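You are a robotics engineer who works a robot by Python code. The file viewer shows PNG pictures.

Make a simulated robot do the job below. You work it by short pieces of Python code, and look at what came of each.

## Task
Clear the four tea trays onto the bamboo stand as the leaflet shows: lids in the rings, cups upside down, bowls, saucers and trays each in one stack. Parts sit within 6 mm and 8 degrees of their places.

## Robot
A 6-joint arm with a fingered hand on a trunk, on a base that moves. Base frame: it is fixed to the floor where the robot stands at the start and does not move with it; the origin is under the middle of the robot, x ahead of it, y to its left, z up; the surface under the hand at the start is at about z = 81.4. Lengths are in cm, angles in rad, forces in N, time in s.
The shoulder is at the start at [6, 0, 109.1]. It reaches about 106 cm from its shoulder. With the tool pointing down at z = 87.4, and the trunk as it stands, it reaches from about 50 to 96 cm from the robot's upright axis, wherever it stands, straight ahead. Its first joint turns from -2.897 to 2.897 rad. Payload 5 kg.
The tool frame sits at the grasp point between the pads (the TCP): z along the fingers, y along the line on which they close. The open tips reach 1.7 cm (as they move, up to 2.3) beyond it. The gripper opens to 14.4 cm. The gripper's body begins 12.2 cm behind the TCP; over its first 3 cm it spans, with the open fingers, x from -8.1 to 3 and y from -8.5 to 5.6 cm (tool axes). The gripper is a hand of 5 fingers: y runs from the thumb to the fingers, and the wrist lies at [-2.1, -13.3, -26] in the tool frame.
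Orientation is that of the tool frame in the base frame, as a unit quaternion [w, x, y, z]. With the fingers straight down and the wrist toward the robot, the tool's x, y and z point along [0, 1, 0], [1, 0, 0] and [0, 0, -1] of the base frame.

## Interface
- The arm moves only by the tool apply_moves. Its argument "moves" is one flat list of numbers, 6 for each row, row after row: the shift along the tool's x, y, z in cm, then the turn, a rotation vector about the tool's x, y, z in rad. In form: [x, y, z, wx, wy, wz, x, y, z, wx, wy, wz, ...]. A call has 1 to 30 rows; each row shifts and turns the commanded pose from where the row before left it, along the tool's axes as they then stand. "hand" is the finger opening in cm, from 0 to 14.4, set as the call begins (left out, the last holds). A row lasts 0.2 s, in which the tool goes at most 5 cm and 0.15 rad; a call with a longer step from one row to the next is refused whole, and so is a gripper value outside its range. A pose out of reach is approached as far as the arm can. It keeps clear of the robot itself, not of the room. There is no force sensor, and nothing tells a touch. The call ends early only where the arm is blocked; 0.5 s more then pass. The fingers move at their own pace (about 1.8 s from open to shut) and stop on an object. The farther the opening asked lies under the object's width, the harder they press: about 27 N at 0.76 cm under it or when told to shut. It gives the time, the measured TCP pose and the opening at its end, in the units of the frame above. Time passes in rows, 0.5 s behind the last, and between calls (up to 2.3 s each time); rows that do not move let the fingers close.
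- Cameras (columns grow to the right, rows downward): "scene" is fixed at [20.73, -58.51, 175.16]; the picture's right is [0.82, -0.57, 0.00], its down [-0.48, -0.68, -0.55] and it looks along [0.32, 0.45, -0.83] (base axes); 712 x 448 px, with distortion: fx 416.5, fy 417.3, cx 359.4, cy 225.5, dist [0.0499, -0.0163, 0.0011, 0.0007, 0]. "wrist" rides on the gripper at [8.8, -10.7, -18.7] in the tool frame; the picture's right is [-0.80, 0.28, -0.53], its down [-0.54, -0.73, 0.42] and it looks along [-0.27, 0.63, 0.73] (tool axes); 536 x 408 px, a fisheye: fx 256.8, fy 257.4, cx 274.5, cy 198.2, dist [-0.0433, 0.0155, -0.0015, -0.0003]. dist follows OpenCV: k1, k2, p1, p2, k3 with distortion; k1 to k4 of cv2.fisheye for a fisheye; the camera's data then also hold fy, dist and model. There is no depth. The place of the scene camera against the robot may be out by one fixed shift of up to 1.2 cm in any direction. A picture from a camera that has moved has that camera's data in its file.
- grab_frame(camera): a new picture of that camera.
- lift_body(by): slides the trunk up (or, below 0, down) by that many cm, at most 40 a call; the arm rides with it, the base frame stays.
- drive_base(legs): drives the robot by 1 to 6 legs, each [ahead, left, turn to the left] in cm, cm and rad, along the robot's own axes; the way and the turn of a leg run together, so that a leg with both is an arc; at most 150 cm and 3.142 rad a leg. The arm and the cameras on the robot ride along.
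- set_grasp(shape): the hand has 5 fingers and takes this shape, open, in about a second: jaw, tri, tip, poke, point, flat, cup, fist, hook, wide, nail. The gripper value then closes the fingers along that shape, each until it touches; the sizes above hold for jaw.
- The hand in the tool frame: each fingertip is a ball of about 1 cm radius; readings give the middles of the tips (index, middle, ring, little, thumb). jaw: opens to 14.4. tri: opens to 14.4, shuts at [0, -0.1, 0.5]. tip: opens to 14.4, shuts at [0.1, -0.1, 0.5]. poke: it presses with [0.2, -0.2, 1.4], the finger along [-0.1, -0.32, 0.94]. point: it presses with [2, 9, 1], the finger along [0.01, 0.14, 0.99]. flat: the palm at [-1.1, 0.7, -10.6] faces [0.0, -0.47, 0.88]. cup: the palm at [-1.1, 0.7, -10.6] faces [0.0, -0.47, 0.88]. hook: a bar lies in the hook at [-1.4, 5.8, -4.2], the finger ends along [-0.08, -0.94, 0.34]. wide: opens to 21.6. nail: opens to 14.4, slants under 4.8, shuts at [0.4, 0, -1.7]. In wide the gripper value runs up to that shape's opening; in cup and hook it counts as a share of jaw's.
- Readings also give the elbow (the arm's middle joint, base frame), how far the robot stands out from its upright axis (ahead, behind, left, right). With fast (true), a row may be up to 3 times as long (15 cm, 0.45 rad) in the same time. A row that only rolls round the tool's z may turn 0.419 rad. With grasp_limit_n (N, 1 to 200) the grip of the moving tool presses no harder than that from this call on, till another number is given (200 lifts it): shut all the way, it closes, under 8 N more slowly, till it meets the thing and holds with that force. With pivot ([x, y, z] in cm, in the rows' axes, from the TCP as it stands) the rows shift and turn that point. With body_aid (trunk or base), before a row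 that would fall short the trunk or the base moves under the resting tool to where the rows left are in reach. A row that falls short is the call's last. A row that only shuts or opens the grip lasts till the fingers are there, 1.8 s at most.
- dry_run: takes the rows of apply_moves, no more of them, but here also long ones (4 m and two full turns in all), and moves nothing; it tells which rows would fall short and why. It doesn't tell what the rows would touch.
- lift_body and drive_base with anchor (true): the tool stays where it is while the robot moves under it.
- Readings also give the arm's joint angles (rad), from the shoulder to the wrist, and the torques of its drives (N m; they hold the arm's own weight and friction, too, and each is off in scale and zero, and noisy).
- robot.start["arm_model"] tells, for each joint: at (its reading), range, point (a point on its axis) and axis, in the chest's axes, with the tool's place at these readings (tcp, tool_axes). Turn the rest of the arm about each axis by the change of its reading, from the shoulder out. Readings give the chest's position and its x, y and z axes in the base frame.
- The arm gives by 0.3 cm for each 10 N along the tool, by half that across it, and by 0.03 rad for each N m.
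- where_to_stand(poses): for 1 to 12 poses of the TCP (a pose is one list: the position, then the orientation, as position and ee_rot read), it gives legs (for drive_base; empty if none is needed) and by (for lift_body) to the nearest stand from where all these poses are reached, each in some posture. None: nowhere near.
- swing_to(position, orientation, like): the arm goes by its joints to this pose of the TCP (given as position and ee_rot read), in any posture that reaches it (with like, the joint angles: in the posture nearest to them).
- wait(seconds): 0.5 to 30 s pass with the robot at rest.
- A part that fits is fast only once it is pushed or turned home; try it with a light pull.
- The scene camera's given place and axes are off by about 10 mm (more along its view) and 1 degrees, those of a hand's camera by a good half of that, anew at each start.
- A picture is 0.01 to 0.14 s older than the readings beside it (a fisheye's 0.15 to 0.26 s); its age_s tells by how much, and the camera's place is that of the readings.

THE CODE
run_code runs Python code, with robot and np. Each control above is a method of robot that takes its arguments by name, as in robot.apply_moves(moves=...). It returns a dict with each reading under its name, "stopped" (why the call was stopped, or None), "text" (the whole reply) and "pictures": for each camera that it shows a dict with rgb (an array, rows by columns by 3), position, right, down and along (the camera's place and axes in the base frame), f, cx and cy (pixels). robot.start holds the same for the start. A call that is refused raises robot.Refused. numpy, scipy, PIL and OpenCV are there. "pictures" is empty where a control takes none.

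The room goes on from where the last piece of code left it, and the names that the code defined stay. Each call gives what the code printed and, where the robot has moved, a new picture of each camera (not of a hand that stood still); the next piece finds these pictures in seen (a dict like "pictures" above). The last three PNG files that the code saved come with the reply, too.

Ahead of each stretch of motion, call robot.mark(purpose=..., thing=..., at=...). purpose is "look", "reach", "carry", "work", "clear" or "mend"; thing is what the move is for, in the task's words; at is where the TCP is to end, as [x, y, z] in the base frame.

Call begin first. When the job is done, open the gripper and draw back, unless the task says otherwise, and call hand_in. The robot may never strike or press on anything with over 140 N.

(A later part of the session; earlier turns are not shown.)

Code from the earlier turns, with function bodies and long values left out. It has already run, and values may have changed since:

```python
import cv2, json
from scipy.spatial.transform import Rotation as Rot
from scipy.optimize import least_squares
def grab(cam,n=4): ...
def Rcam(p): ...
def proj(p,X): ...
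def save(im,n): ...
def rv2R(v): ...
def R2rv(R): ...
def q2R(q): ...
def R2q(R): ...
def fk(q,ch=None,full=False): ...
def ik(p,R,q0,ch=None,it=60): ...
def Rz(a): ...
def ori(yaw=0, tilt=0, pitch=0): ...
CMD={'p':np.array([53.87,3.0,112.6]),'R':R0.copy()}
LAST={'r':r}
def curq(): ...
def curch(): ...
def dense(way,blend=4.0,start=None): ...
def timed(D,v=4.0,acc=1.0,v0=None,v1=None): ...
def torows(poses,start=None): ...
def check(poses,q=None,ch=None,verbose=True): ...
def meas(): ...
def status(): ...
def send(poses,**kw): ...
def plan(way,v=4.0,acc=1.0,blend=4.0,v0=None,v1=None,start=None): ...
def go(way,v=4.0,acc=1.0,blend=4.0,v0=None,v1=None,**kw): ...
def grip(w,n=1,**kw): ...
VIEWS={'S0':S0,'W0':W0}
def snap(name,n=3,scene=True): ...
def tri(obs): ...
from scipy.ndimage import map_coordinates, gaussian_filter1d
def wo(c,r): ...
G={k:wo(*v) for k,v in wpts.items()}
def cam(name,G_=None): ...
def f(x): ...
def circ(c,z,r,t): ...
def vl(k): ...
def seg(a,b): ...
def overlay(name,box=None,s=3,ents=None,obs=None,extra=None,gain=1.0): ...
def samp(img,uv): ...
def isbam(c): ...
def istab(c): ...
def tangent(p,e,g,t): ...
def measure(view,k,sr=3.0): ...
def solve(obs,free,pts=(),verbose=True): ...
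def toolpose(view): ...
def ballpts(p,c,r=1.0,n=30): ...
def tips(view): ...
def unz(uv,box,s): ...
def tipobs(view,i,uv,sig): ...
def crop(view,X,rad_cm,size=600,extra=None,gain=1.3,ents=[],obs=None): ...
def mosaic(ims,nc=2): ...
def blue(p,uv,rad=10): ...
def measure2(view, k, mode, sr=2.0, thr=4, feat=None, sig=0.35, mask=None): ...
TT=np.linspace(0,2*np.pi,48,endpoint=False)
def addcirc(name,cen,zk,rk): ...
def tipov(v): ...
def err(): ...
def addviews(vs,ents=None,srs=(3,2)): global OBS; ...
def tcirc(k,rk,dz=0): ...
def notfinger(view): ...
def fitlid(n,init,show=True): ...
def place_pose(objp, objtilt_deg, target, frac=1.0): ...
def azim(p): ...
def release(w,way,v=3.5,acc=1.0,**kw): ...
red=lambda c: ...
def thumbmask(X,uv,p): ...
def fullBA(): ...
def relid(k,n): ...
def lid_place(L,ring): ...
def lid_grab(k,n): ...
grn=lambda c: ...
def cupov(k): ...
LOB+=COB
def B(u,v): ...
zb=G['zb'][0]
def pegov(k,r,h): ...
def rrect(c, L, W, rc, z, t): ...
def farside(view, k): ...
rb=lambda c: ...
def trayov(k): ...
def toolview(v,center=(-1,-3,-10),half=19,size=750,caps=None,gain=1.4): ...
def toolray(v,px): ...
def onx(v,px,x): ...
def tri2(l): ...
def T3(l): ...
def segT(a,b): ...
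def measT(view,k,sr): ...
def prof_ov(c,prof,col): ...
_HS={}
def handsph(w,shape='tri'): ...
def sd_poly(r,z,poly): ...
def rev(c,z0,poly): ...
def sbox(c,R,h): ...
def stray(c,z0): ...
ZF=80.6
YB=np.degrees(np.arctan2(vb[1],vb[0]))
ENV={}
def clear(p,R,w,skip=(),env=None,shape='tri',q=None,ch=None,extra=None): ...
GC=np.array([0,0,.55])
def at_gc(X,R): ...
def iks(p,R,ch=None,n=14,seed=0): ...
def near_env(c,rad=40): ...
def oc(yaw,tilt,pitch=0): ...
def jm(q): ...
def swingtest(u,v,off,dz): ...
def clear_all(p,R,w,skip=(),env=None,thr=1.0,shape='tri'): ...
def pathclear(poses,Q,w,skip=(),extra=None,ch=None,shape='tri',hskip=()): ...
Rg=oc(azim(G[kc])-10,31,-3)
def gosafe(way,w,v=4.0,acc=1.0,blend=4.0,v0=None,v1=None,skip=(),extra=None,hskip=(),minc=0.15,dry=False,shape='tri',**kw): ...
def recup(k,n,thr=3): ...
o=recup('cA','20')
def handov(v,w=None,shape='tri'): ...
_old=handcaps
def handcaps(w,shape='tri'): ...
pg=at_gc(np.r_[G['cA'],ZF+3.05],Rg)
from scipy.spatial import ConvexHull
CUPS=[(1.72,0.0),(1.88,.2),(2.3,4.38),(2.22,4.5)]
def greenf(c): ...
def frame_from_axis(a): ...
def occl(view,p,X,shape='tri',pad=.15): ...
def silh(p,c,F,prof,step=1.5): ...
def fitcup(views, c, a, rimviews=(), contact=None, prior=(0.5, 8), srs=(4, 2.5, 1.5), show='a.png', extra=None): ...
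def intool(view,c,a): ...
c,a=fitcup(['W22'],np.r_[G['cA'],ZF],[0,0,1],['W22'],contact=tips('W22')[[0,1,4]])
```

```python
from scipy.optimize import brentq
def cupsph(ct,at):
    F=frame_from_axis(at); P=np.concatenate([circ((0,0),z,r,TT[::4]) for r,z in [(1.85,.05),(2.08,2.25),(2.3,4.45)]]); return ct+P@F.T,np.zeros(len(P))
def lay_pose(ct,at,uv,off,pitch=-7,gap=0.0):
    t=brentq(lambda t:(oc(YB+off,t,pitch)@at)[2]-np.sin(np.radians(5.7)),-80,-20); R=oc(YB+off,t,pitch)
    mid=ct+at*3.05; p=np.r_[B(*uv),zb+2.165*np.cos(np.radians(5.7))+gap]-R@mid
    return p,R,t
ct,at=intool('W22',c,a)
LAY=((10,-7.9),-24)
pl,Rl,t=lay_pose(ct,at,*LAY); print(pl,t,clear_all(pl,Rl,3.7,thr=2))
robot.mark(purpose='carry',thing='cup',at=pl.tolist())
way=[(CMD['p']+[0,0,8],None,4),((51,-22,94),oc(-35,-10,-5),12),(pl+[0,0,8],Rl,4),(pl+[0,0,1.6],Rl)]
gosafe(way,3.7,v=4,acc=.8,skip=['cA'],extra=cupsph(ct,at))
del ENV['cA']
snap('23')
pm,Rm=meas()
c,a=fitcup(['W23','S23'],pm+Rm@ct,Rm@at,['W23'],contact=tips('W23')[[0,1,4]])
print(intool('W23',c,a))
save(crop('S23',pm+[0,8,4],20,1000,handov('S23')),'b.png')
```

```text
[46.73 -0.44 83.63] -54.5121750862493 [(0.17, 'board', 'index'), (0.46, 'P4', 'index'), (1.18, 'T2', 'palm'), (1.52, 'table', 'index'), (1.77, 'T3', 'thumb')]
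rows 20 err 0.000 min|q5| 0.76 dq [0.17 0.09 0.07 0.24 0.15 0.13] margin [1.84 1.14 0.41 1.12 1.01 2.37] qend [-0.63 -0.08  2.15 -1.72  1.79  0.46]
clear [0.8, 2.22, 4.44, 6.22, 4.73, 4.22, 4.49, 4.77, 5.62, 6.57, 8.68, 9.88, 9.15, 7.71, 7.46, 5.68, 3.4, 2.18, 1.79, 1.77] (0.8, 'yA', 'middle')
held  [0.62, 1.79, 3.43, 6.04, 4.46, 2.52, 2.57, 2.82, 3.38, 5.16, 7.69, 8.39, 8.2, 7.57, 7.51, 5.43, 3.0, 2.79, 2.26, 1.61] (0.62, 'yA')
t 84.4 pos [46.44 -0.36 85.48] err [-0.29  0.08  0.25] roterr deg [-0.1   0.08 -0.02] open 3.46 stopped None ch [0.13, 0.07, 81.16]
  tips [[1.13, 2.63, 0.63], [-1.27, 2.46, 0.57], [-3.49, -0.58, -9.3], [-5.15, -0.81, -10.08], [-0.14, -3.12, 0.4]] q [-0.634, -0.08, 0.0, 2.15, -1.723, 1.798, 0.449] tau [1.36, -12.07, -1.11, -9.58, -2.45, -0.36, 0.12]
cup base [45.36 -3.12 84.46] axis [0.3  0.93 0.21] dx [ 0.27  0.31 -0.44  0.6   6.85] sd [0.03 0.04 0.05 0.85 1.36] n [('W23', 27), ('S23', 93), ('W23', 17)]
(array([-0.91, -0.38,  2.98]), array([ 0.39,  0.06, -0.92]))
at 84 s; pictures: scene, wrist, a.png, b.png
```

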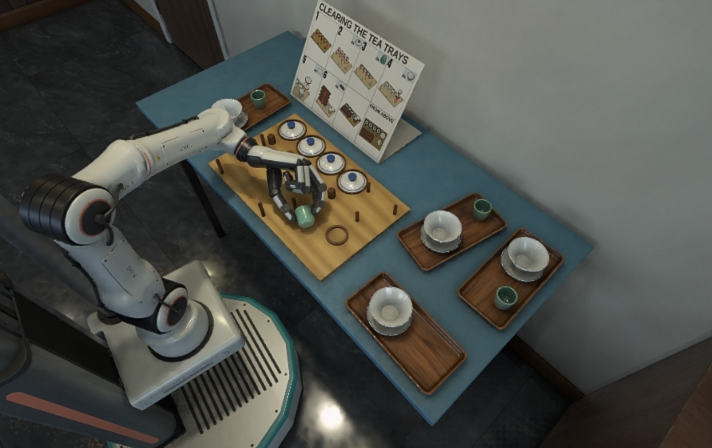

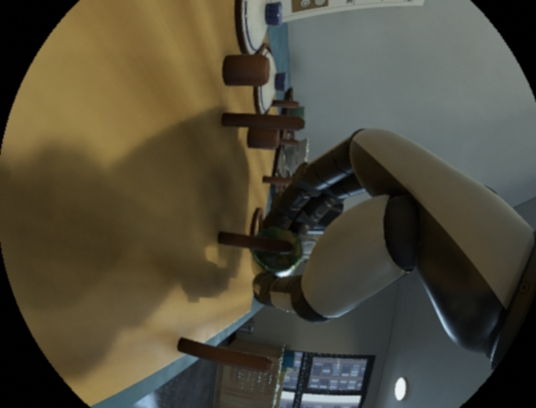

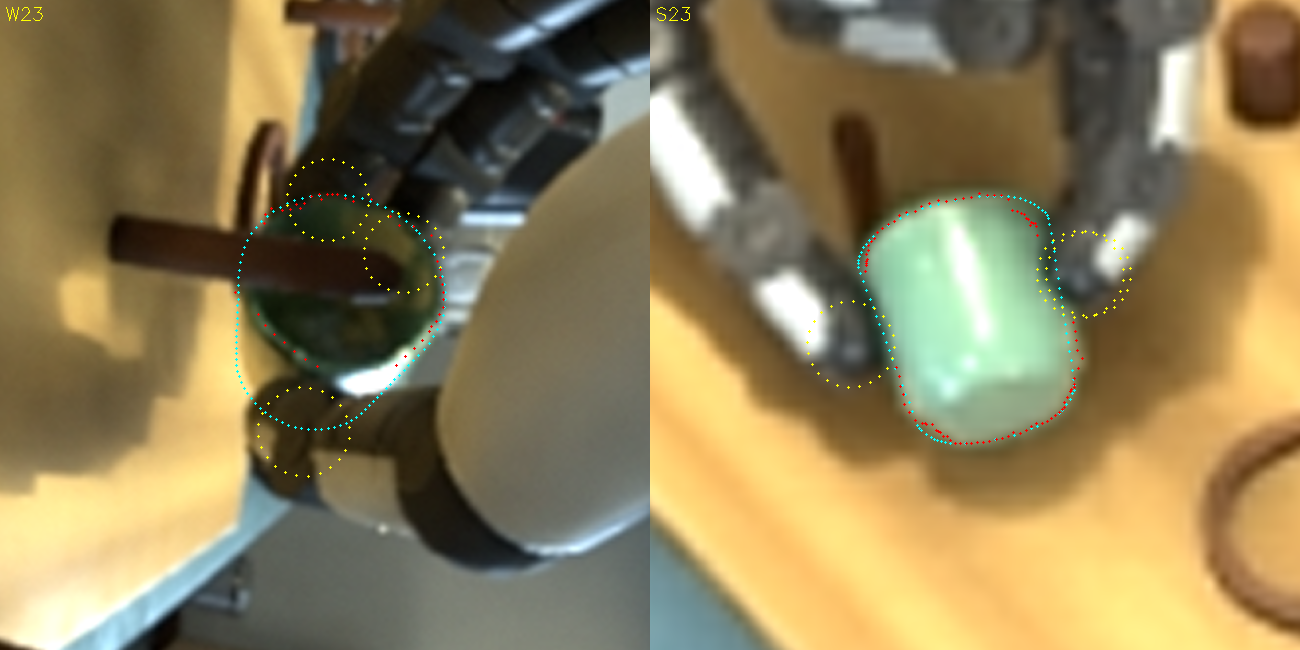

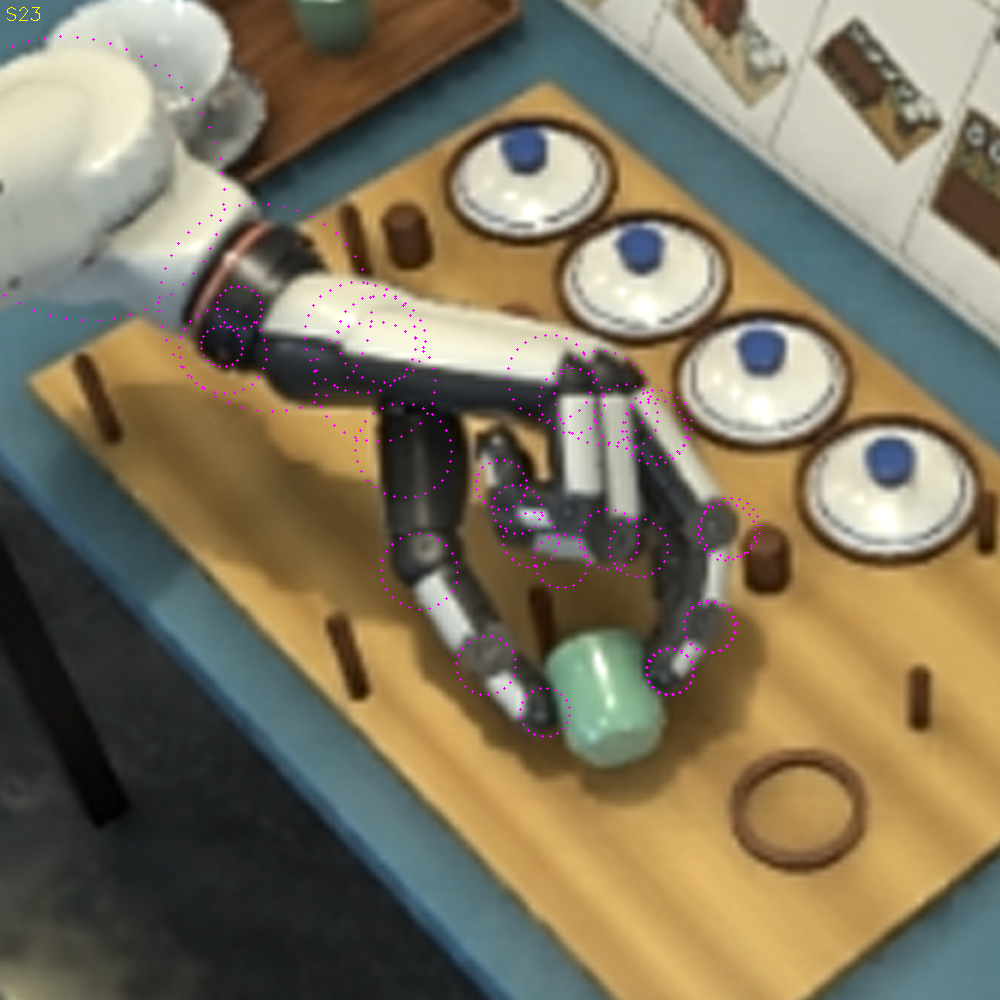

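```python
def raw(v,box,s,gamma=.6,ex=()):
    x0,y0,x1,y1=box; im=(np.clip(VIEWS[v]['f32'][y0:y1,x0:x1]/160,0,1)**gamma*255).astype(np.uint8)
    im=cv2.resize(im,None,fx=s,fy=s,interpolation=cv2.INTER_CUBIC)
    for X,col in ex:
        for u in (proj(cam(v),X)-[x0,y0]+.5)*s-.5: cv2.circle(im,tuple(np.round(u).astype(int).tolist()),1,col,-1)
    return im
def cupwire(view,ct,at,col):
    pt,Rt=toolpose(view); F=frame_from_axis(Rt@at); c=pt+Rt@ct
    return [(c+circ((0,0),4.45,2.15,TT)@F.T,col),(c+circ((0,0),.1,1.85,TT[::2])@F.T,col)]
ct2,at2=intool('W23',c,a)
VIEWS['W23b']=grab('wrist',8); VIEWS['W23b']['state']=VIEWS['W23']['state']
save(mosaic([raw(v,(230,200,330,310),7,ex=cupwire(v,ct,at,(255,0,0))+(cupwire(v,ct2,at2,(0,255,255)) if v!='W22' else [])) for v in ['W22','W23b']]),'a.png')
```

```text
at 84 s; pictures: a.png
```

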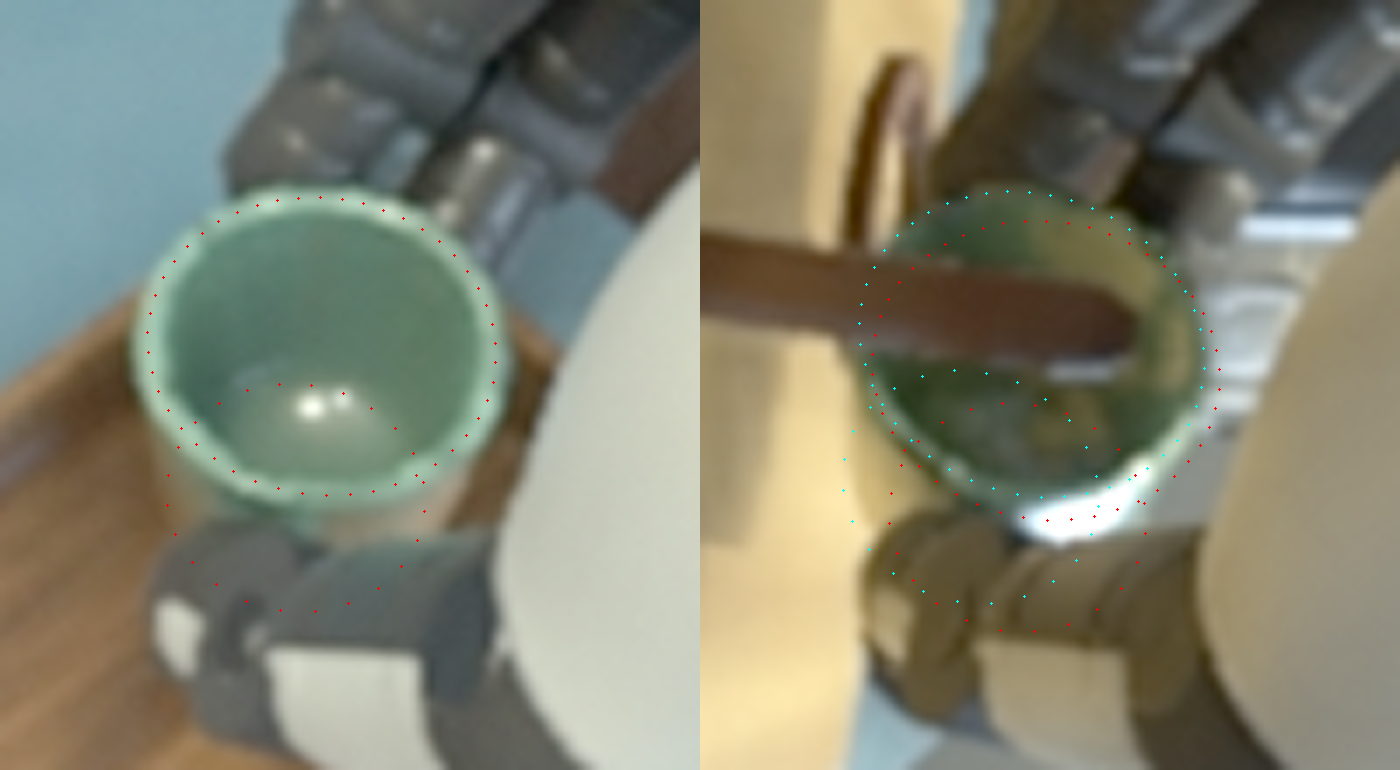

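```python
rel=[]
for v in VIEWS:
    if v[0]=='W':
        p=VIEWS[v]; st=p['state']; pt=np.array(st['position']); Rt=q2R(st['ee_rot']); rel.append((v,Rt.T@(p['position']-pt),Rt.T@Rcam(p).T))
Rm_=Rot.from_matrix([x[2] for x in rel]).mean().as_matrix(); pm_=np.median([x[1] for x in rel],0)
print(pm_,Rm_)
for v,pp_,RR in rel: print(v,pp_-pm_,np.degrees(R2rv(RR@Rm_.T)))
print({k:v for k,v in seen['wrist'].items() if k!='rgb'}); print({k:v for k,v in LAST['r']['pictures']['wrist'].items() if k!='rgb'});print({k:v for k,v in VIEWS['W23'].items() if k in('position','right','down','along')});print({k:v for k,v in VIEWS['W23b'].items() if k in('position','right','down','along')})
```

```text
[  8.69 -10.77 -18.72] [[-0.8  -0.54 -0.27]
 [ 0.28 -0.73  0.63]
 [-0.53  0.42  0.73]]
W0 [ 0.03 -0.05 -0.04] [ 0.02 -0.13  0.07]
W1 [-0.08  0.06  0.01] [-0.06 -0.09  0.05]
W2 [-0.   -0.04  0.01] [0.03 0.1  0.1 ]
W3 [ 0.06 -0.01  0.13] [ 0.05 -0.1   0.14]
W4 [-0.05  0.04  0.02] [0.02 0.11 0.06]
W5 [ 0.04 -0.04  0.14] [-0.08  0.07 -0.14]
W6 [ 0.    0.19 -0.01] [-0.07 -0.01  0.04]
W7 [-0.01 -0.03 -0.09] [-0.12 -0.16  0.05]
W8 [-0.02  0.02 -0.  ] [-0.08 -0.05 -0.02]
W9 [ 0.16 -0.   -0.  ] [-0.02  0.08  0.01]
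W10 [ 0.11 -0.04 -0.04] [-0.01 -0.01 -0.02]
W11 [0.13 0.05 0.13] [-0.04  0.01 -0.08]
W12 [ 0.04 -0.06  0.07] [-0.07  0.14  0.04]
W13 [-0.09 -0.02  0.02] [-0.01  0.08  0.02]
W14 [-0.02  0.14  0.  ] [ 0.12 -0.02  0.04]
W15 [ 0.04  0.03 -0.21] [ 0.03  0.   -0.02]
W16 [-0.06  0.06 -0.01] [-0.08  0.23  0.03]
W17 [ 0.   -0.09  0.08] [ 0.01  0.11 -0.1 ]
W18 [-0.14 -0.03 -0.02] [ 0.09 -0.05 -0.04]
W19 [-0.02  0.01  0.  ] [ 0.17 -0.09 -0.02]
W20 [0.02 0.03 0.05] [ 0.01 -0.08  0.03]
W21 [-0.21  0.   -0.03] [ 0.   -0.06 -0.06]
W22 [-0.19 -0.01  0.  ] [-0.05 -0.13 -0.04]
W23 [ 0.17  0.16 -0.01] [ 0.08  0.01 -0.07]
W23b [ 0.17  0.16 -0.01] [ 0.08  0.01 -0.07]
{'position': array([41.61, 22.3 , 87.79]), 'right': array([ 0.15, -0.07,  0.99]), 'down': array([-0.9 , -0.43,  0.11]), 'along': array([ 0.41, -0.9 , -0.13]), 'f': 256.8, 'cx': 274.5, 'cy': 198.2, 'fy': 257.4, 'dist': array([-0.04,  0.02, -0.  , -0.  ]), 'model': 'fisheye', 'age_s': 0.227}
Traceback (most recent call last):
  File "code44", line 9, in <module>
    print({k:v for k,v in seen['wrist'].items() if k!='rgb'}); print({k:v for k,v in LAST['r']['pictures']['wrist'].items() if k!='rgb'});print({k:v for k,v in VIEWS['W23'].items() if k in('position','right','down','along')});print({k:v for k,v in VIEWS['W23b'].items() if k in('position','right','down','along')})
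                                                                                     ~~~~~~~~~~~~~~~~~~~~~^^^^^^^^^
KeyError: 'wrist'
at 84 s; pictures: none, as the robot has not moved
```

```python
A=[];Bv=[]
for v,pp_,RR in rel:
    if 'd'+v in G and v not in('W8','W12','W16'):
        d=G['d'+v]; 
        # displacement of a point 25 cm ahead of the camera, tool axes
        P_=np.array([0,3,25.]); dd=Rm_@(d[:3]+np.cross(np.radians(d[3:]),P_)); ee=(pp_-pm_)+np.cross(R2rv(RR@Rm_.T),Rm_@P_)
        A.append(ee);Bv.append(dd); print(v,ee,dd)
A=np.array(A);Bv=np.array(Bv); A-=A.mean(0);Bv-=Bv.mean(0); k=(A*Bv).sum()/(A*A).sum(); print(k,Bv.std(),(Bv-k*A).std(),(Bv+A).std())
```

```text
W0 [-0.04 -0.07 -0.05] [-0.    0.07 -0.06]
W1 [-0.12  0.07 -0.02] [ 0.08 -0.09 -0.08]
W2 [ 0.01 -0.07  0.03] [-0.15  0.07  0.01]
W3 [-0.01 -0.05  0.13] [-0.12  0.02 -0.15]
W4 [-0.03  0.03  0.04] [-0.04  0.06 -0.08]
W5 [0.1  0.01 0.13] [ 0.01  0.04 -0.13]
W6 [-0.01  0.2  -0.03] [ 0.07 -0.14 -0.02]
W7 [-0.07  0.01 -0.14] [0.1  0.05 0.19]
W10 [ 0.11 -0.03 -0.04] [-0.06 -0.03  0.07]
W11 [0.15 0.08 0.12] [-0.01 -0.04  0.01]
W14 [-0.04  0.09  0.03] [ 0.11 -0.05 -0.08]
W15 [ 0.04  0.03 -0.2 ] [-0.01 -0.11  0.33]
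W18 [-0.15 -0.06 -0.01] [ 0.08  0.05 -0.11]
W19 [-0.04 -0.05  0.03] [0.03 0.03 0.08]
-0.7713990255489885 0.09473535946817878 0.06990061428873005 0.07242353630775232
at 84 s; pictures: none, as the robot has not moved
```

```python
MP,MR=pm_.copy(),Rm_.copy()
def blendview(v):
    p=VIEWS[v]
    if 'raw' not in p: p['raw']=(p['position'].copy(),Rcam(p))
    pos,Rc=p['raw']; st=p['state']; pt=np.array(st['position']); Rt=q2R(st['ee_rot'])
    Rt2=Rc.T@MR.T; pt2=pos-Rt2@MP
    Rb=rv2R(R2rv(Rt2@Rt.T)*.35)@Rt; pb=pt+(pt2-pt)*.25
    p['position']=pb+Rb@MP; R=(Rb@MR).T; p['right'],p['down'],p['along']=R; p['_R']=R; p['tool']=(pb,Rb)
def toolpose(view):
    v='W'+view[1:]; p=VIEWS[v]; pb,Rb=p['tool']; d=G.get('d'+v,np.zeros(6)); R=p['_R']
    dR=R.T@rv2R(np.radians(d[3:]))@R
    return p['position']+R.T@d[:3]+dR@(pb-p['position']),dR@Rb
def snap(name,n=3,scene=True):
    w=grab('wrist',n); w['state']={k:v for k,v in LAST['r'].items() if k!='pictures'}; VIEWS['W'+name]=w; blendview('W'+name)
    if scene:
        s=grab('scene',n); s['state']=w['state']; VIEWS['S'+name]=s
    return w
for v in VIEWS:
    if v[0]=='W':
        blendview(v)
        if 'd'+v in G: G['d'+v]=np.zeros(6)
DSIG=np.array([.05]*3+[.1]*3)
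PTS=[]
def tipobs(view,i,uv,sig):
    pb,Rb=VIEWS['W'+view[1:]]['tool']; X=pb+Rb@np.array(VIEWS[view]['state']['fingertips'][i]); return dict(view=view,fn=lambda g,X=X:X,uv=np.array(uv),sig=sig)
for i,uv in [(0,(513,335)),(1,(660,425)),(4,(435,830))]: PTS.append(tipobs('W2',i,unz(uv,(200,170),7),1.0))
for i,uv in [(0,(452,372)),(1,(496,405)),(4,(290,482))]: PTS.append(tipobs('S2',i,unz(uv,(170,30),8),1.0))
LOB+=[measure2(v,'cA_rim','bright',3,3,feat=grn,mask=lambda X,uv,p:greenf(samp(p['f32'],uv[None])[0])>-2) for v in ['W20']]
G['cA']=np.array([53.8,-47.45]); LOB+=[measure2('W21','cA_rim','bright',3,3,feat=grn)]
fullBA()
```

```text
S2 621 rms 0.26; W0 347 rms 0.18; W1 315 rms 0.20; W10 103 rms 0.13; W11 102 rms 0.13; W12 126 rms 0.21; W14 62 rms 0.14; W15 82 rms 0.13; W16 110 rms 0.27; W18 53 rms 0.16; W19 74 rms 0.18; W2 245 rms 0.15; W20 46 rms 0.38; W21 48 rms 0.33; W3 160 rms 0.27; W4 108 rms 0.26; W5 166 rms 0.18; W6 158 rms 0.21; W7 116 rms 0.17; W8 205 rms 0.28; 
mount [-0.36 -0.12  0.06 -0.37  0.08 -0.18] [0.05 0.05 0.08 0.05 0.05 0.05]
scn [ 0.95  0.46  1.92 -0.25  0.51 -0.47] [0.13 0.17 0.12 0.08 0.06 0.05]
zb [81.41] [0.08]
R1 [60.44 31.35] [0.06 0.06]
R4 [64.18  4.06] [0.06 0.06]
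RB [50.86 -8.58] [0.05 0.06]
gL [46.63 45.31] [0.06 0.05]
gA [ 49.02 -33.41] [0.05 0.06]
gB [ 72.79 -23.96] [0.06 0.06]
gC [ 84.12 -41.35] [0.07 0.08]
zl [86.35] [0.08]
rl [3.49] [0.]
cL [57.8  47.57] [0.06 0.06]
cA [ 53.87 -47.31] [0.06 0.06]
cB [ 86.24 -24.46] [0.07 0.07]
cC [ 72.96 -45.84] [0.07 0.07]
zc [85.03] [0.08]
rc [2.15] [0.]
{'W0': [0.02, -0.03, -0.03, 0.02, 0.11, -0.07], 'W1': [0.02, -0.01, -0.09, -0.02, 0.03, 0.01], 'W10': [-0.04, 0.01, -0.02, -0.08, -0.02, -0.04], 'W11': [-0.01, 0.03, 0.03, 0.1, -0.21, -0.06], 'W12': [-0.03, -0.01, -0.01, 0.05, -0.01, -0.03], 'W14': [-0.01, -0.07, -0.07, 0.03, -0.04, 0.09], 'W15': [-0.07, 0.14, 0.09, -0.03, -0.22, -0.15], 'W16': [0.01, 0.0, 0.13, 0.03, 0.08, 0.05], 'W18': [0.04, -0.03, -0.07, 0.0, 0.07, -0.05], 'W19': [-0.01, 0.05, 0.06, -0.03, -0.1, -0.0], 'W2': [0.05, 0.06, 0.08, -0.05, 0.13, -0.03], 'W20': [0.02, 0.05, 0.03, -0.07, 0.05, -0.02], 'W21': [-0.04, -0.05, -0.06, 0.11, -0.05, 0.01], 'W3': [0.08, 0.02, -0.05, -0.1, 0.14, 0.05], 'W4': [0.03, -0.01, 0.0, 0.06, 0.1, 0.15], 'W5': [-0.04, -0.06, -0.03, 0.06, 0.01, -0.04], 'W6': [-0.01, -0.1, -0.04, -0.11, -0.01, 0.09], 'W7': [-0.04, 0.0, 0.08, 0.05, -0.08, 0.04], 'W8': [0.01, 0.02, -0.01, -0.05, 0.02, -0.01]}
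at 84 s; pictures: none, as the robot has not moved
```

```python
zb=G['zb'][0]; cb=(G['C1']+G['C2']+G['C3']+G['C4'])/4; ub=G['R4']-G['R1']; ub/=np.linalg.norm(ub); vb=np.array([-ub[1],ub[0]])
for i in range(1,5): G['P%d'%i]=B((G['R%d'%i]-cb)@ub,2.87)
c,a=fitcup(['W22'],np.r_[G['cA'],ZF],[0,0,1],['W22'],contact=tips('W22')[[0,1,4]],show=None); ct,at=intool('W22',c,a); print(ct,at,np.degrees(np.arctan2(at[0],-at[2])))
VIEWS['S23b']=grab('scene',6); VIEWS['S23b']['state']=VIEWS['W23']['state']
pm,Rm=toolpose('W23b')
c,a=fitcup(['S23b'],pm+Rm@ct,Rm@at,[],contact=tips('W23b')[[0,1,4]],prior=(.25,6),show=None); print(intool('W23b',c,a))
c,a=fitcup(['W23b','S23b'],pm+Rm@ct,Rm@at,['W23b'],contact=tips('W23b')[[0,1,4]],prior=(.25,6),show='b.png'); ct2,at2=intool('W23b',c,a); print(ct2,at2,np.degrees(np.arctan2(at2[0],-at2[2])))
save(mosaic([raw(v,(230,200,330,310),7,ex=cupwire(v,ct,at,(255,0,0))+(cupwire(v,ct2,at2,(0,255,255)) if v!='W22' else [])) for v in ['W22','W23b']]),'a.png')
```

```text
cup base [ 53.62 -47.11  80.73] axis [-0.01  0.01  1.  ] dx [-0.27  0.21  0.13  0.45 -0.26] sd [0.05 0.05 0.07 1.03 0.99] n [('W22', 51), ('W22', 48)]
[-1.56 -0.47  2.97] [ 0.51  0.05 -0.86] 30.67726599194972
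cup base [45.4 -3.2 84.6] axis [0.29 0.94 0.18] dx [ 0.19  0.2  -0.13  1.16  5.62] sd [0.05 0.09 0.13 2.03 2.75] n [('S23b', 92)]
(array([-1.1 , -0.35,  2.95]), array([ 0.42,  0.04, -0.91]))
cup base [45.34 -3.28 84.66] axis [0.28 0.94 0.19] dx [ 0.11  0.13 -0.05  1.79  5.91] sd [0.03 0.05 0.05 0.92 1.46] n [('W23b', 25), ('S23b', 93), ('W23b', 16)]
[-1.21 -0.37  2.99] [ 0.42  0.03 -0.91] 24.57146581207186
at 84 s; pictures: b.png, a.png
```

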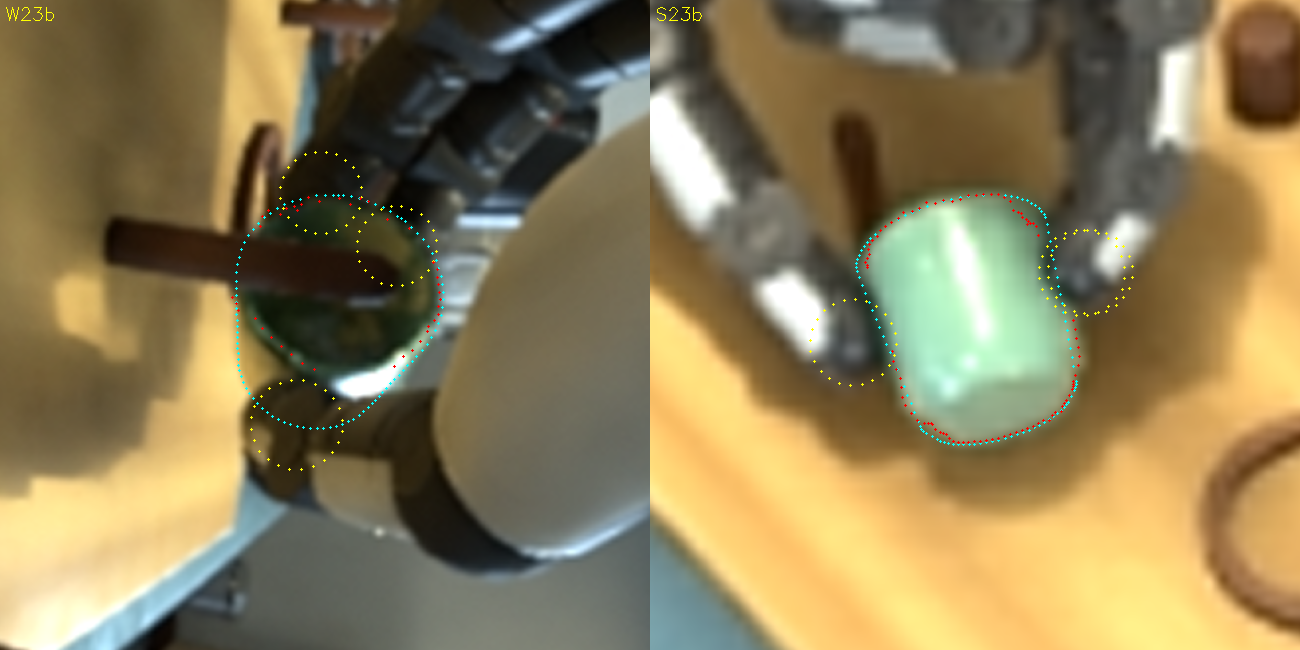

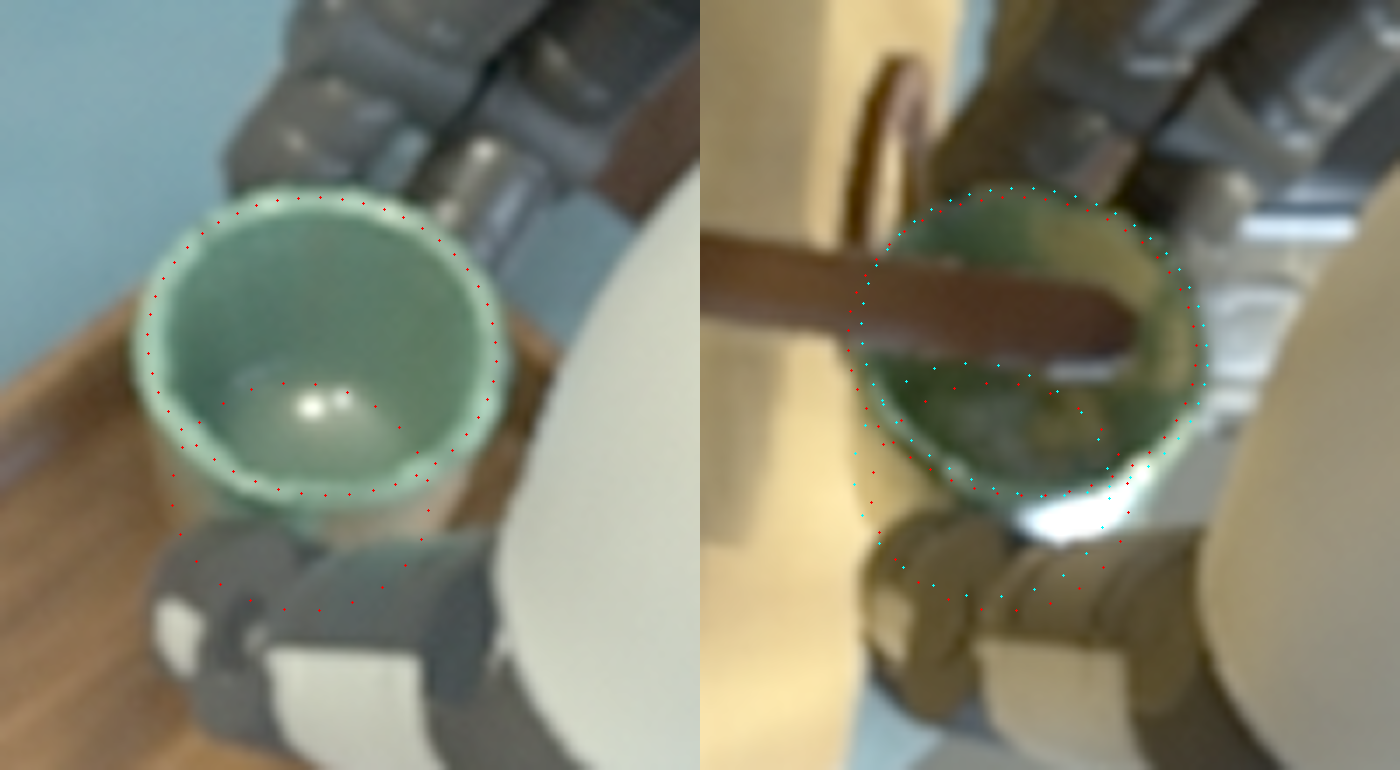

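```python
pm,Rm=toolpose('W23b'); yv=Rz(YB+LAY[1])[:,0]; xv=Rz(YB+LAY[1])[:,1]
low=(pm+cupsph(ct2,at2)[0]@Rm.T)[:,2].min()-zb; print('gap',low,'tips z',tips('W23b')[[0,1,4],2]-zb)
def swing_way(gc0,gc1,yaw,t0,t1,pitch0=-7,pitch1=-6,n=8,lift=.35):
    way=[]
    for s in np.linspace(0,1,n+1)[1:]:
        R=oc(yaw,t0+(t1-t0)*s,pitch0+(pitch1-pitch0)*s); way.append((at_gc(gc0+(gc1-gc0)*s+[0,0,lift*min(1,4*s)*(1 if s<.8 else (1-s)/.2*.4+.6)],R),R,3))
    return way
for sh in (0,.6,1.0):
  for sx in (0,.6):
    p0=pm-[0,0,low+.15]-yv*sh-xv*sx; gc0=p0+Rm@GC; cbase=p0+Rm@ct2; gc1=np.r_[(cbase+xv*1.6)[:2],zb+2.02]
    out=clear_all(p0,Rm,6.0,thr=1.5)
    for p,R,_ in swing_way(gc0,gc1,YB+LAY[1],t,45): out+=clear_all(p,R,6.0,thr=1.5)
    best={}
    for o in sorted(out): best.setdefault(o[1:],o[0])
    print(sh,sx,best)
```

```text
gap 1.4523955873179801 tips z [3.07 5.03 3.54]
0 0 {('board', 'index'): 0.51, ('P4', 'index'): 0.59, ('board', 'thumb'): 0.72, ('board', 'middle'): 0.73, ('RB', 'middle'): 0.96, ('T2', 'palm'): 1.34, ('T4', 'thumb'): 1.47}
0 0.6 {('board', 'index'): 0.51, ('RB', 'middle'): 0.69, ('board', 'thumb'): 0.72, ('board', 'middle'): 0.73, ('P4', 'index'): 0.86, ('T4', 'thumb'): 1.45}
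0.6 0 {('board', 'index'): 0.51, ('board', 'thumb'): 0.72, ('board', 'middle'): 0.73, ('T4', 'thumb'): 0.87, ('P4', 'index'): 0.88, ('RB', 'middle'): 1.1, ('T2', 'palm'): 1.4}
0.6 0.6 {('board', 'index'): 0.51, ('board', 'thumb'): 0.72, ('board', 'middle'): 0.73, ('RB', 'middle'): 0.85, ('T4', 'thumb'): 0.85, ('P4', 'index'): 1.15}
1.0 0 {('T4', 'thumb'): 0.48, ('board', 'index'): 0.51, ('board', 'thumb'): 0.72, ('board', 'middle'): 0.73, ('P4', 'index'): 1.13, ('RB', 'middle'): 1.18, ('T2', 'index'): 1.46}
1.0 0.6 {('T4', 'thumb'): 0.45, ('board', 'index'): 0.51, ('board', 'thumb'): 0.72, ('board', 'middle'): 0.73, ('RB', 'middle'): 0.96, ('P4', 'index'): 1.39}
at 84 s; pictures: none, as the robot has not moved
```

```python
go([(CMD['p']-[0,0,low+.12]-yv*.45-xv*.2,None)],v=1.0,acc=.4)
snap('24',2)
robot.mark(purpose='clear',thing='cup',at=CMD['p'].tolist())
grip(5.8,1)
snap('25',3)
pm,Rm=toolpose('W25')
a0=xv*.995+[0,0,.1]; c0=pm+Rm@ct2; c0[2]=zb+1.85
c,a=fitcup(['S25'],c0,a0,[],prior=(.5,6),srs=(2,2,1.5),show='a.png')
```

```text
rows 4 err 0.000 min|q5| 1.77 dq [0.   0.01 0.01 0.   0.01 0.02] margin [2.23 1.39 0.38 1.14 1.06 2.5 ] qend [-0.64 -0.07  2.19 -1.72  1.77  0.5 ]
t 85.7 pos [46.04 -0.5  83.87] err [-0.2   0.01  0.21] roterr deg [-0.09 -0.03  0.14] open 3.46 stopped None ch [0.13, 0.07, 81.16]
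  tips [[1.13, 2.63, 0.63], [-1.27, 2.46, 0.57], [-3.49, -0.58, -9.3], [-5.15, -0.81, -10.08], [-0.14, -3.12, 0.4]] q [-0.637, -0.073, 0.0, 2.187, -1.716, 1.778, 0.499] tau [1.87, -10.11, -1.07, -9.69, -2.12, -0.04, 0.17]
t 87.4 pos [46.05 -0.51 83.88] err [-0.19 -0.    0.22] roterr deg [-0.1   0.08 -0.02] open 5.75 stopped None ch [0.13, 0.07, 81.16]
  tips [[1.31, 3.74, 0.55], [-1.21, 3.92, 0.63], [-3.53, -1.03, -7.79], [-5.18, -1.22, -8.8], [0.0, -3.98, 0.32]] q [-0.637, -0.073, 0.0, 2.187, -1.716, 1.778, 0.499] tau [0.78, -10.52, -0.73, -9.76, -2.45, -0.03, 0.13]
cup base [44.66 -3.38 83.21] axis [0.28 0.96 0.05] dx [-0.25  0.08 -0.17 -0.1  -2.95] sd [0.11 0.25 0.38 1.82 4.21] n [('S25', 110)]
at 87 s; pictures: scene, wrist, a.png
```

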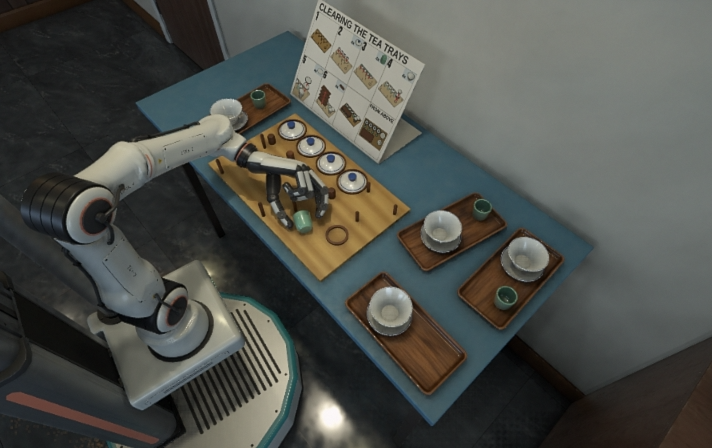

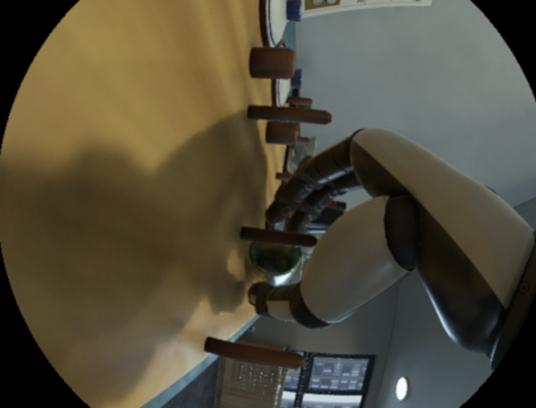

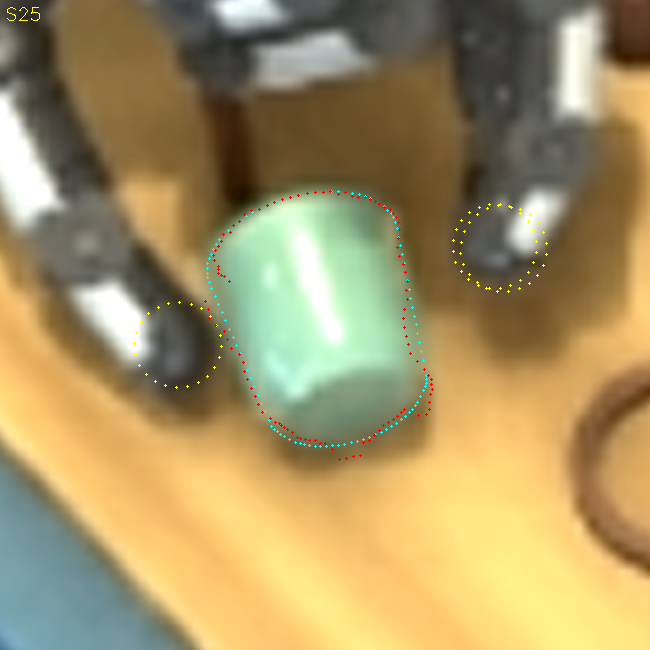

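```python
def regrip_pose(c,a,t1=45):
    ah=np.r_[a[:2],0]/np.linalg.norm(a[:2]); yaw=np.degrees(np.arctan2(ah[1],ah[0]))-90
    gc1=np.r_[(c+ah*1.5)[:2],zb+2.05]; return gc1,yaw
gc1,yaw=regrip_pose(c,a); print(gc1,yaw,YB+LAY[1])
e=err(); gc0=CMD['p']+CMD['R']@GC
way=swing_way(gc0,gc1-[-.12,0,.15],YB+LAY[1],t,45)
ENV['lying']=(lambda c,a:(lambda X:sd_poly(np.linalg.norm(np.cross(X-c,a),axis=1),(X-c)@a,[(-.5,0),(1.85,0),(2.3,4.5),(-.5,4.5)])))(c.copy(),a.copy())
robot.mark(purpose='reach',thing='cup',at=way[-1][0].tolist())
poses,Q=gosafe(way,5.8,v=4,acc=1.0,dry=True)
print([clear(p,R,5.8,env={'l':ENV['lying']}) for p,R in poses[:6]])
```

```text
[45.08 -1.94 83.46] -16.233176908133274 -16.223175872196375
rows 17 err 0.000 min|q5| 0.72 dq [0.15 0.09 0.03 0.36 0.14 0.32] margin [2.13 0.8  0.05 1.15 1.08 1.79] qend [ 0.74 -0.48  2.52  0.9   1.18 -1.21]
clear [0.13, 0.15, 0.18, 0.23, 0.28, 0.33, 0.39, 0.45, 0.5, 0.56, 0.62, 0.67, 0.73, 0.7, 0.66, 0.63, 0.6] (0.13, 'lying', 'thumb')
[(0.13, 'l', 'thumb'), (0.15, 'l', 'thumb'), (0.18, 'l', 'thumb'), (0.23, 'l', 'thumb'), (0.28, 'l', 'thumb'), (0.33, 'l', 'thumb')]
at 87 s; pictures: none, as the robot has not moved
```

```python
def timed(D,v=4.0,acc=1.0,v0=None,v1=None,jv=.2):
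    q=curq(); ch=curch(); Q=[]
    for p,R in D[::2]+[D[-1]]:
        q=ik(p,R,q,ch,15)[0]; Q.append(q)
    idx=np.r_[np.arange(0,len(D),2),len(D)-1+1e-6]; Q=np.array(Q); Q=np.array([np.interp(np.arange(len(D)),idx,Q[:,j]) for j in range(6)]).T
    ds=np.array([max(np.linalg.norm(D[i+1][0]-D[i][0]),np.linalg.norm(R2rv(D[i+1][1]@D[i][1].T))*31,np.abs(Q[i+1]-Q[i]).max()*4/jv) for i in range(len(D)-1)])+1e-9
    s=np.r_[0,np.cumsum(ds)]; S=s[-1]
    a0=acc if v0 is None else v0; a1=acc if v1 is None else v1
    sg=np.linspace(0,S,600); sm=(sg[1:]+sg[:-1])/2
    vel=np.minimum(v,np.minimum(np.sqrt(2*a0*sm+(.3*a0)**2),np.sqrt(2*a1*(S-sm)+(.3*a1)**2)))
    t=np.r_[0,np.cumsum(np.diff(sg)/vel)]; N=max(1,int(np.ceil(t[-1])))
    out=[]
    for sk in np.interp(np.linspace(0,t[-1],N+1)[1:],t,sg):
        i=min(np.searchsorted(s,sk,side='right')-1,len(D)-2); f=min(1,(sk-s[i])/ds[i])
        out.append((D[i][0]+(D[i+1][0]-D[i][0])*f,rv2R(R2rv(D[i+1][1]@D[i][1].T)*f)@D[i][1]))
    return out
def swing_way(gc0,gc1,yaw0,yaw1,t0,t1,pitch0=-7,pitch1=-6,n=8,lift=.35):
    way=[]; yv=Rz(yaw1)[:,0]; d=gc1-gc0; dy=yv*(d@yv)
    for s in np.linspace(0,1,n+1)[1:]:
        R=oc(yaw0+(yaw1-yaw0)*s,t0+(t1-t0)*s,pitch0+(pitch1-pitch0)*s)
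        way.append((at_gc(gc0+(d-dy)*s+dy*min(1,6*s)+[0,0,lift*min(1,4*s,(1-s)*4)],R),R,3))
    return way
way=swing_way(gc0,gc1-[-.12,0,.12],YB+LAY[1],yaw,t,45)
poses,Q=gosafe(way,5.8,v=4,acc=1.0,dry=True)
print(robot.dry_run(moves=[float(x) for x in torows(poses).ravel()])['text'])
```

```text
rows 20 err 0.000 min|q5| 0.72 dq [0.11 0.09 0.03 0.2  0.14 0.2 ] margin [2.13 0.8  0.05 1.15 1.08 1.79] qend [ 0.74 -0.47  2.52  0.9   1.18 -1.21]
clear [0.18, 0.3, 0.48, 0.62, 0.72, 0.76, 0.76, 0.77, 0.77, 0.78, 0.78, 0.78, 0.79, 0.78, 0.74, 0.67, 0.58, 0.51, 0.46, 0.42] (0.18, 'lying', 'thumb')
would fall short: row 7, 8, 9, 10, 11, 12, 13, 14, 15, 16, 17, 18, 19 (row 7: the arm would meet the robot's body; short by 0.1 cm and 0.122 rad; the last pose is in reach with the trunk moved by 35.0 cm; with body_aid the robot looks for a place from which the rows are in reach)
fingertips at the last pose, as now bent (base frame): [[48.9, -2.0, 84.8], [48.7, -3.8, 82.9], [41.4, -9.5, 86.8], [40.8, -11.3, 86.3], [41.2, -0.8, 83.2]]
at 87 s; pictures: scene, wrist
```

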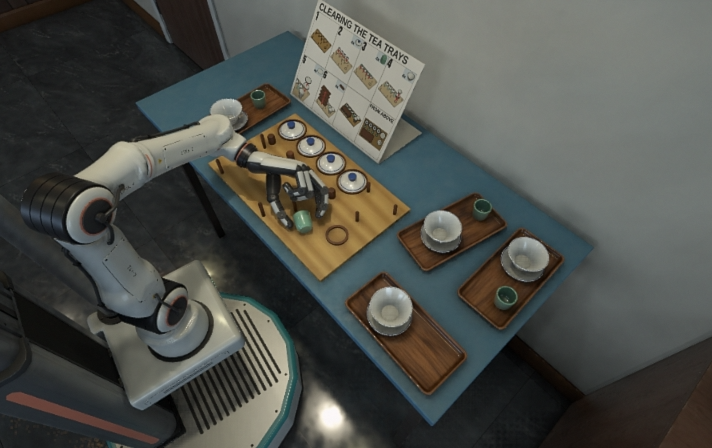

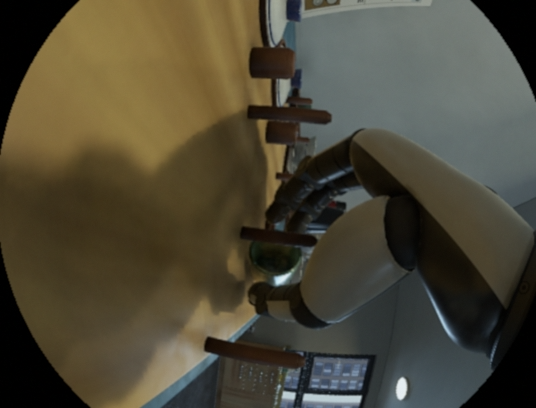

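```python
for i,q in enumerate(Q): print(i,q,fk(q,curch(),True)[2][2])
print(robot.where_to_stand(poses=[p.tolist()+R2q(R) for p,R in poses[1::2]])['text'])
```

```text
0 [-0.64 -0.07  2.19 -1.72  1.78  0.5 ] [  7.14   0.8  116.75]
1 [-0.63 -0.09  2.19 -1.7   1.75  0.51] [  6.75   0.5  116.76]
2 [-0.62 -0.13  2.2  -1.65  1.7   0.53] [  5.52  -0.39 116.76]
3 [-0.59 -0.2   2.22 -1.59  1.62  0.56] [  3.57  -1.69 116.64]
4 [-0.55 -0.28  2.25 -1.49  1.51  0.59] [  0.92  -3.18 116.25]
5 [-0.49 -0.37  2.27 -1.37  1.39  0.61] [ -1.94  -4.3  115.58]
6 [-0.42 -0.45  2.3  -1.24  1.25  0.61] [ -4.75  -4.79 114.74]
7 [-0.32 -0.52  2.33 -1.08  1.11  0.58] [ -7.42  -4.5  113.79]
8 [-0.21 -0.58  2.35 -0.9   0.97  0.5 ] [ -9.68  -3.43 112.9 ]
9 [-0.11 -0.62  2.37 -0.7   0.86  0.4 ] [-11.2   -1.93 112.23]
10 [-0.01 -0.65  2.39 -0.5   0.79  0.26] [-12.11  -0.26 111.77]
11 [ 0.07 -0.66  2.41 -0.31  0.74  0.11] [-12.51   1.3  111.5 ]
12 [ 0.15 -0.67  2.42 -0.11  0.72 -0.05] [-12.58   2.88 111.35]
13 [ 0.24 -0.67  2.43  0.09  0.72 -0.24] [-12.3    4.48 111.32]
14 [ 0.32 -0.66  2.45  0.29  0.75 -0.42] [-11.69   5.98 111.43]
15 [ 0.42 -0.65  2.46  0.47  0.8  -0.62] [-10.61   7.43 111.72]
16 [ 0.52 -0.62  2.48  0.64  0.89 -0.82] [ -8.99   8.59 112.26]
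17 [ 0.62 -0.57  2.5   0.78  1.   -1.  ] [ -6.83   9.16 113.06]
18 [ 0.68 -0.52  2.51  0.85  1.09 -1.12] [ -5.01   9.03 113.77]
19 [ 0.72 -0.49  2.52  0.89  1.16 -1.18] [ -3.82   8.7  114.24]
20 [ 0.74 -0.47  2.52  0.9   1.18 -1.21] [ -3.28   8.49 114.46]
legs: [[-7.5, 0.0, 0.0]]
by: 0.0
at 87 s; pictures: scene, wrist
```

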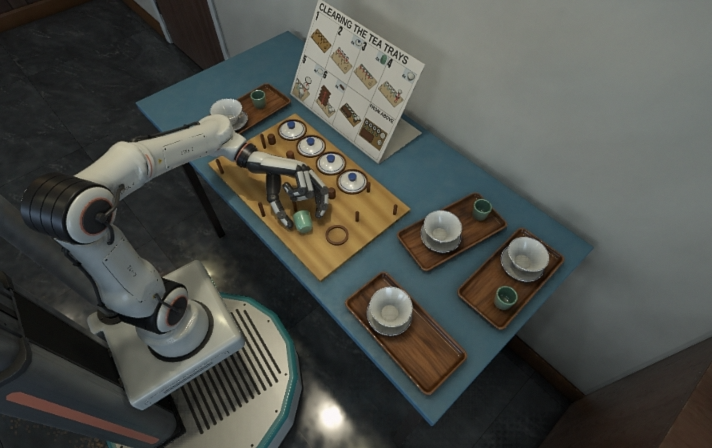

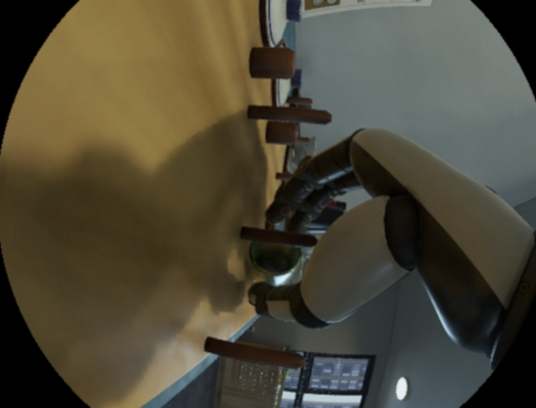

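```python
ch0=curch()
for dx,dy,dz in [(-7.5,0,0),(-7,0,4),(-8,0,4),(-7,0,7),(-8,-5,4),(-9,0,6)]:
    ch=ch0+[dx,dy,dz]; q=curq()
    for j in range(3): q=ik(CMD['p'],CMD['R'],q,ch)[0]
    Q_,e,dq,marg=check(poses,q,ch,False); ex=min(fk(q,ch,True)[2][2][0]-ch[0] for q in Q_)
    print((dx,dy,dz),'swing err %.3f elbow x %.1f q1min %.2f q5min %.2f elbowmax %.2f'%(e,ex,Q_[:,1].min(),Q_[:,4].min(),Q_[:,2].max()))
    s=''
    for k,off in [('L',0),('B',-35),('C',-15)]:
        R=oc(azim(G['c'+k])+off,33,-3); p=at_gc(np.r_[G['c'+k],ZF+3.1+7],R); q,e,_=ik(p,R,np.array([-np.radians(azim(p)),.7,1.4,.5,.8,-.8]),ch); s+=' %s e%.2f q3 %.2f q5 %.2f;'%(k,e,q[2],q[4])
    for k,off in [('P4',12),('P3',2),('P2',25),('P1',55)]:
        R=oc(YB+off,-48,-3); p=at_gc(np.r_[G[k],zb+2.9],R); q,e,_=ik(p,R,np.array([-np.radians(azim(p)),.2,1.9,-1.3,1.2,.8]),ch); s+=' %s e%.2f q1 %.2f q5 %.2f;'%(k,e,q[1],q[4])
    print('   ',s)
```

```text
(-7.5, 0, 0) swing err 0.000 elbow x -4.9 q1min -0.43 q5min 0.60 elbowmax 2.37
     L e0.00 q3 0.96 q5 1.28; B e0.00 q3 0.49 q5 1.02; C e0.00 q3 0.54 q5 1.11; P4 e0.00 q1 -0.04 q5 0.82; P3 e0.00 q1 0.15 q5 1.25; P2 e0.00 q1 0.04 q5 0.93; P1 e0.00 q1 -0.05 q5 0.37;
(-7, 0, 4) swing err 0.000 elbow x -4.5 q1min -0.41 q5min 0.49 elbowmax 2.44
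     L e0.00 q3 1.09 q5 1.18; B e0.00 q3 0.74 q5 0.82; C e0.00 q3 0.76 q5 0.95; P4 e0.00 q1 -0.01 q5 0.79; P3 e0.00 q1 0.18 q5 1.21; P2 e0.00 q1 0.07 q5 0.90; P1 e0.00 q1 -0.02 q5 0.36;
(-8, 0, 4) swing err 0.000 elbow x -3.4 q1min -0.38 q5min 0.47 elbowmax 2.41
     L e0.00 q3 1.03 q5 1.21; B e0.00 q3 0.64 q5 0.87; C e0.00 q3 0.69 q5 0.97; P4 e0.00 q1 0.02 q5 0.79; P3 e0.00 q1 0.20 q5 1.20; P2 e0.00 q1 0.09 q5 0.89; P1 e0.00 q1 0.00 q5 0.34;
(-7, 0, 7) swing err 0.000 elbow x -3.4 q1min -0.38 q5min 0.39 elbowmax 2.47
     L e0.00 q3 1.15 q5 1.13; B e0.00 q3 0.83 q5 0.73; C e0.00 q3 0.85 q5 0.87; P4 e0.00 q1 0.04 q5 0.78; P3 e0.00 q1 0.21 q5 1.18; P2 e0.00 q1 0.11 q5 0.88; P1 e0.00 q1 0.02 q5 0.36;
(-8, -5, 4) swing err 0.000 elbow x -4.1 q1min -0.40 q5min 0.43 elbowmax 2.48
     L e0.00 q3 0.89 q5 1.19; B e0.00 q3 0.79 q5 0.80; C e0.00 q3 0.94 q5 0.84; P4 e0.00 q1 0.07 q5 0.89; P3 e0.00 q1 0.28 q5 1.29; P2 e0.00 q1 0.18 q5 0.97; P1 e0.00 q1 0.09 q5 0.43;
(-9, 0, 6) swing err 0.000 elbow x -1.6 q1min -0.33 q5min 0.40 elbowmax 2.41
     L e0.00 q3 1.02 q5 1.19; B e0.00 q3 0.61 q5 0.85; C e0.00 q3 0.68 q5 0.94; P4 e0.00 q1 0.07 q5 0.77; P3 e0.00 q1 0.24 q5 1.17; P2 e0.00 q1 0.14 q5 0.86; P1 e0.00 q1 0.05 q5 0.33;
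at 87 s; pictures: none, as the robot has not moved
```

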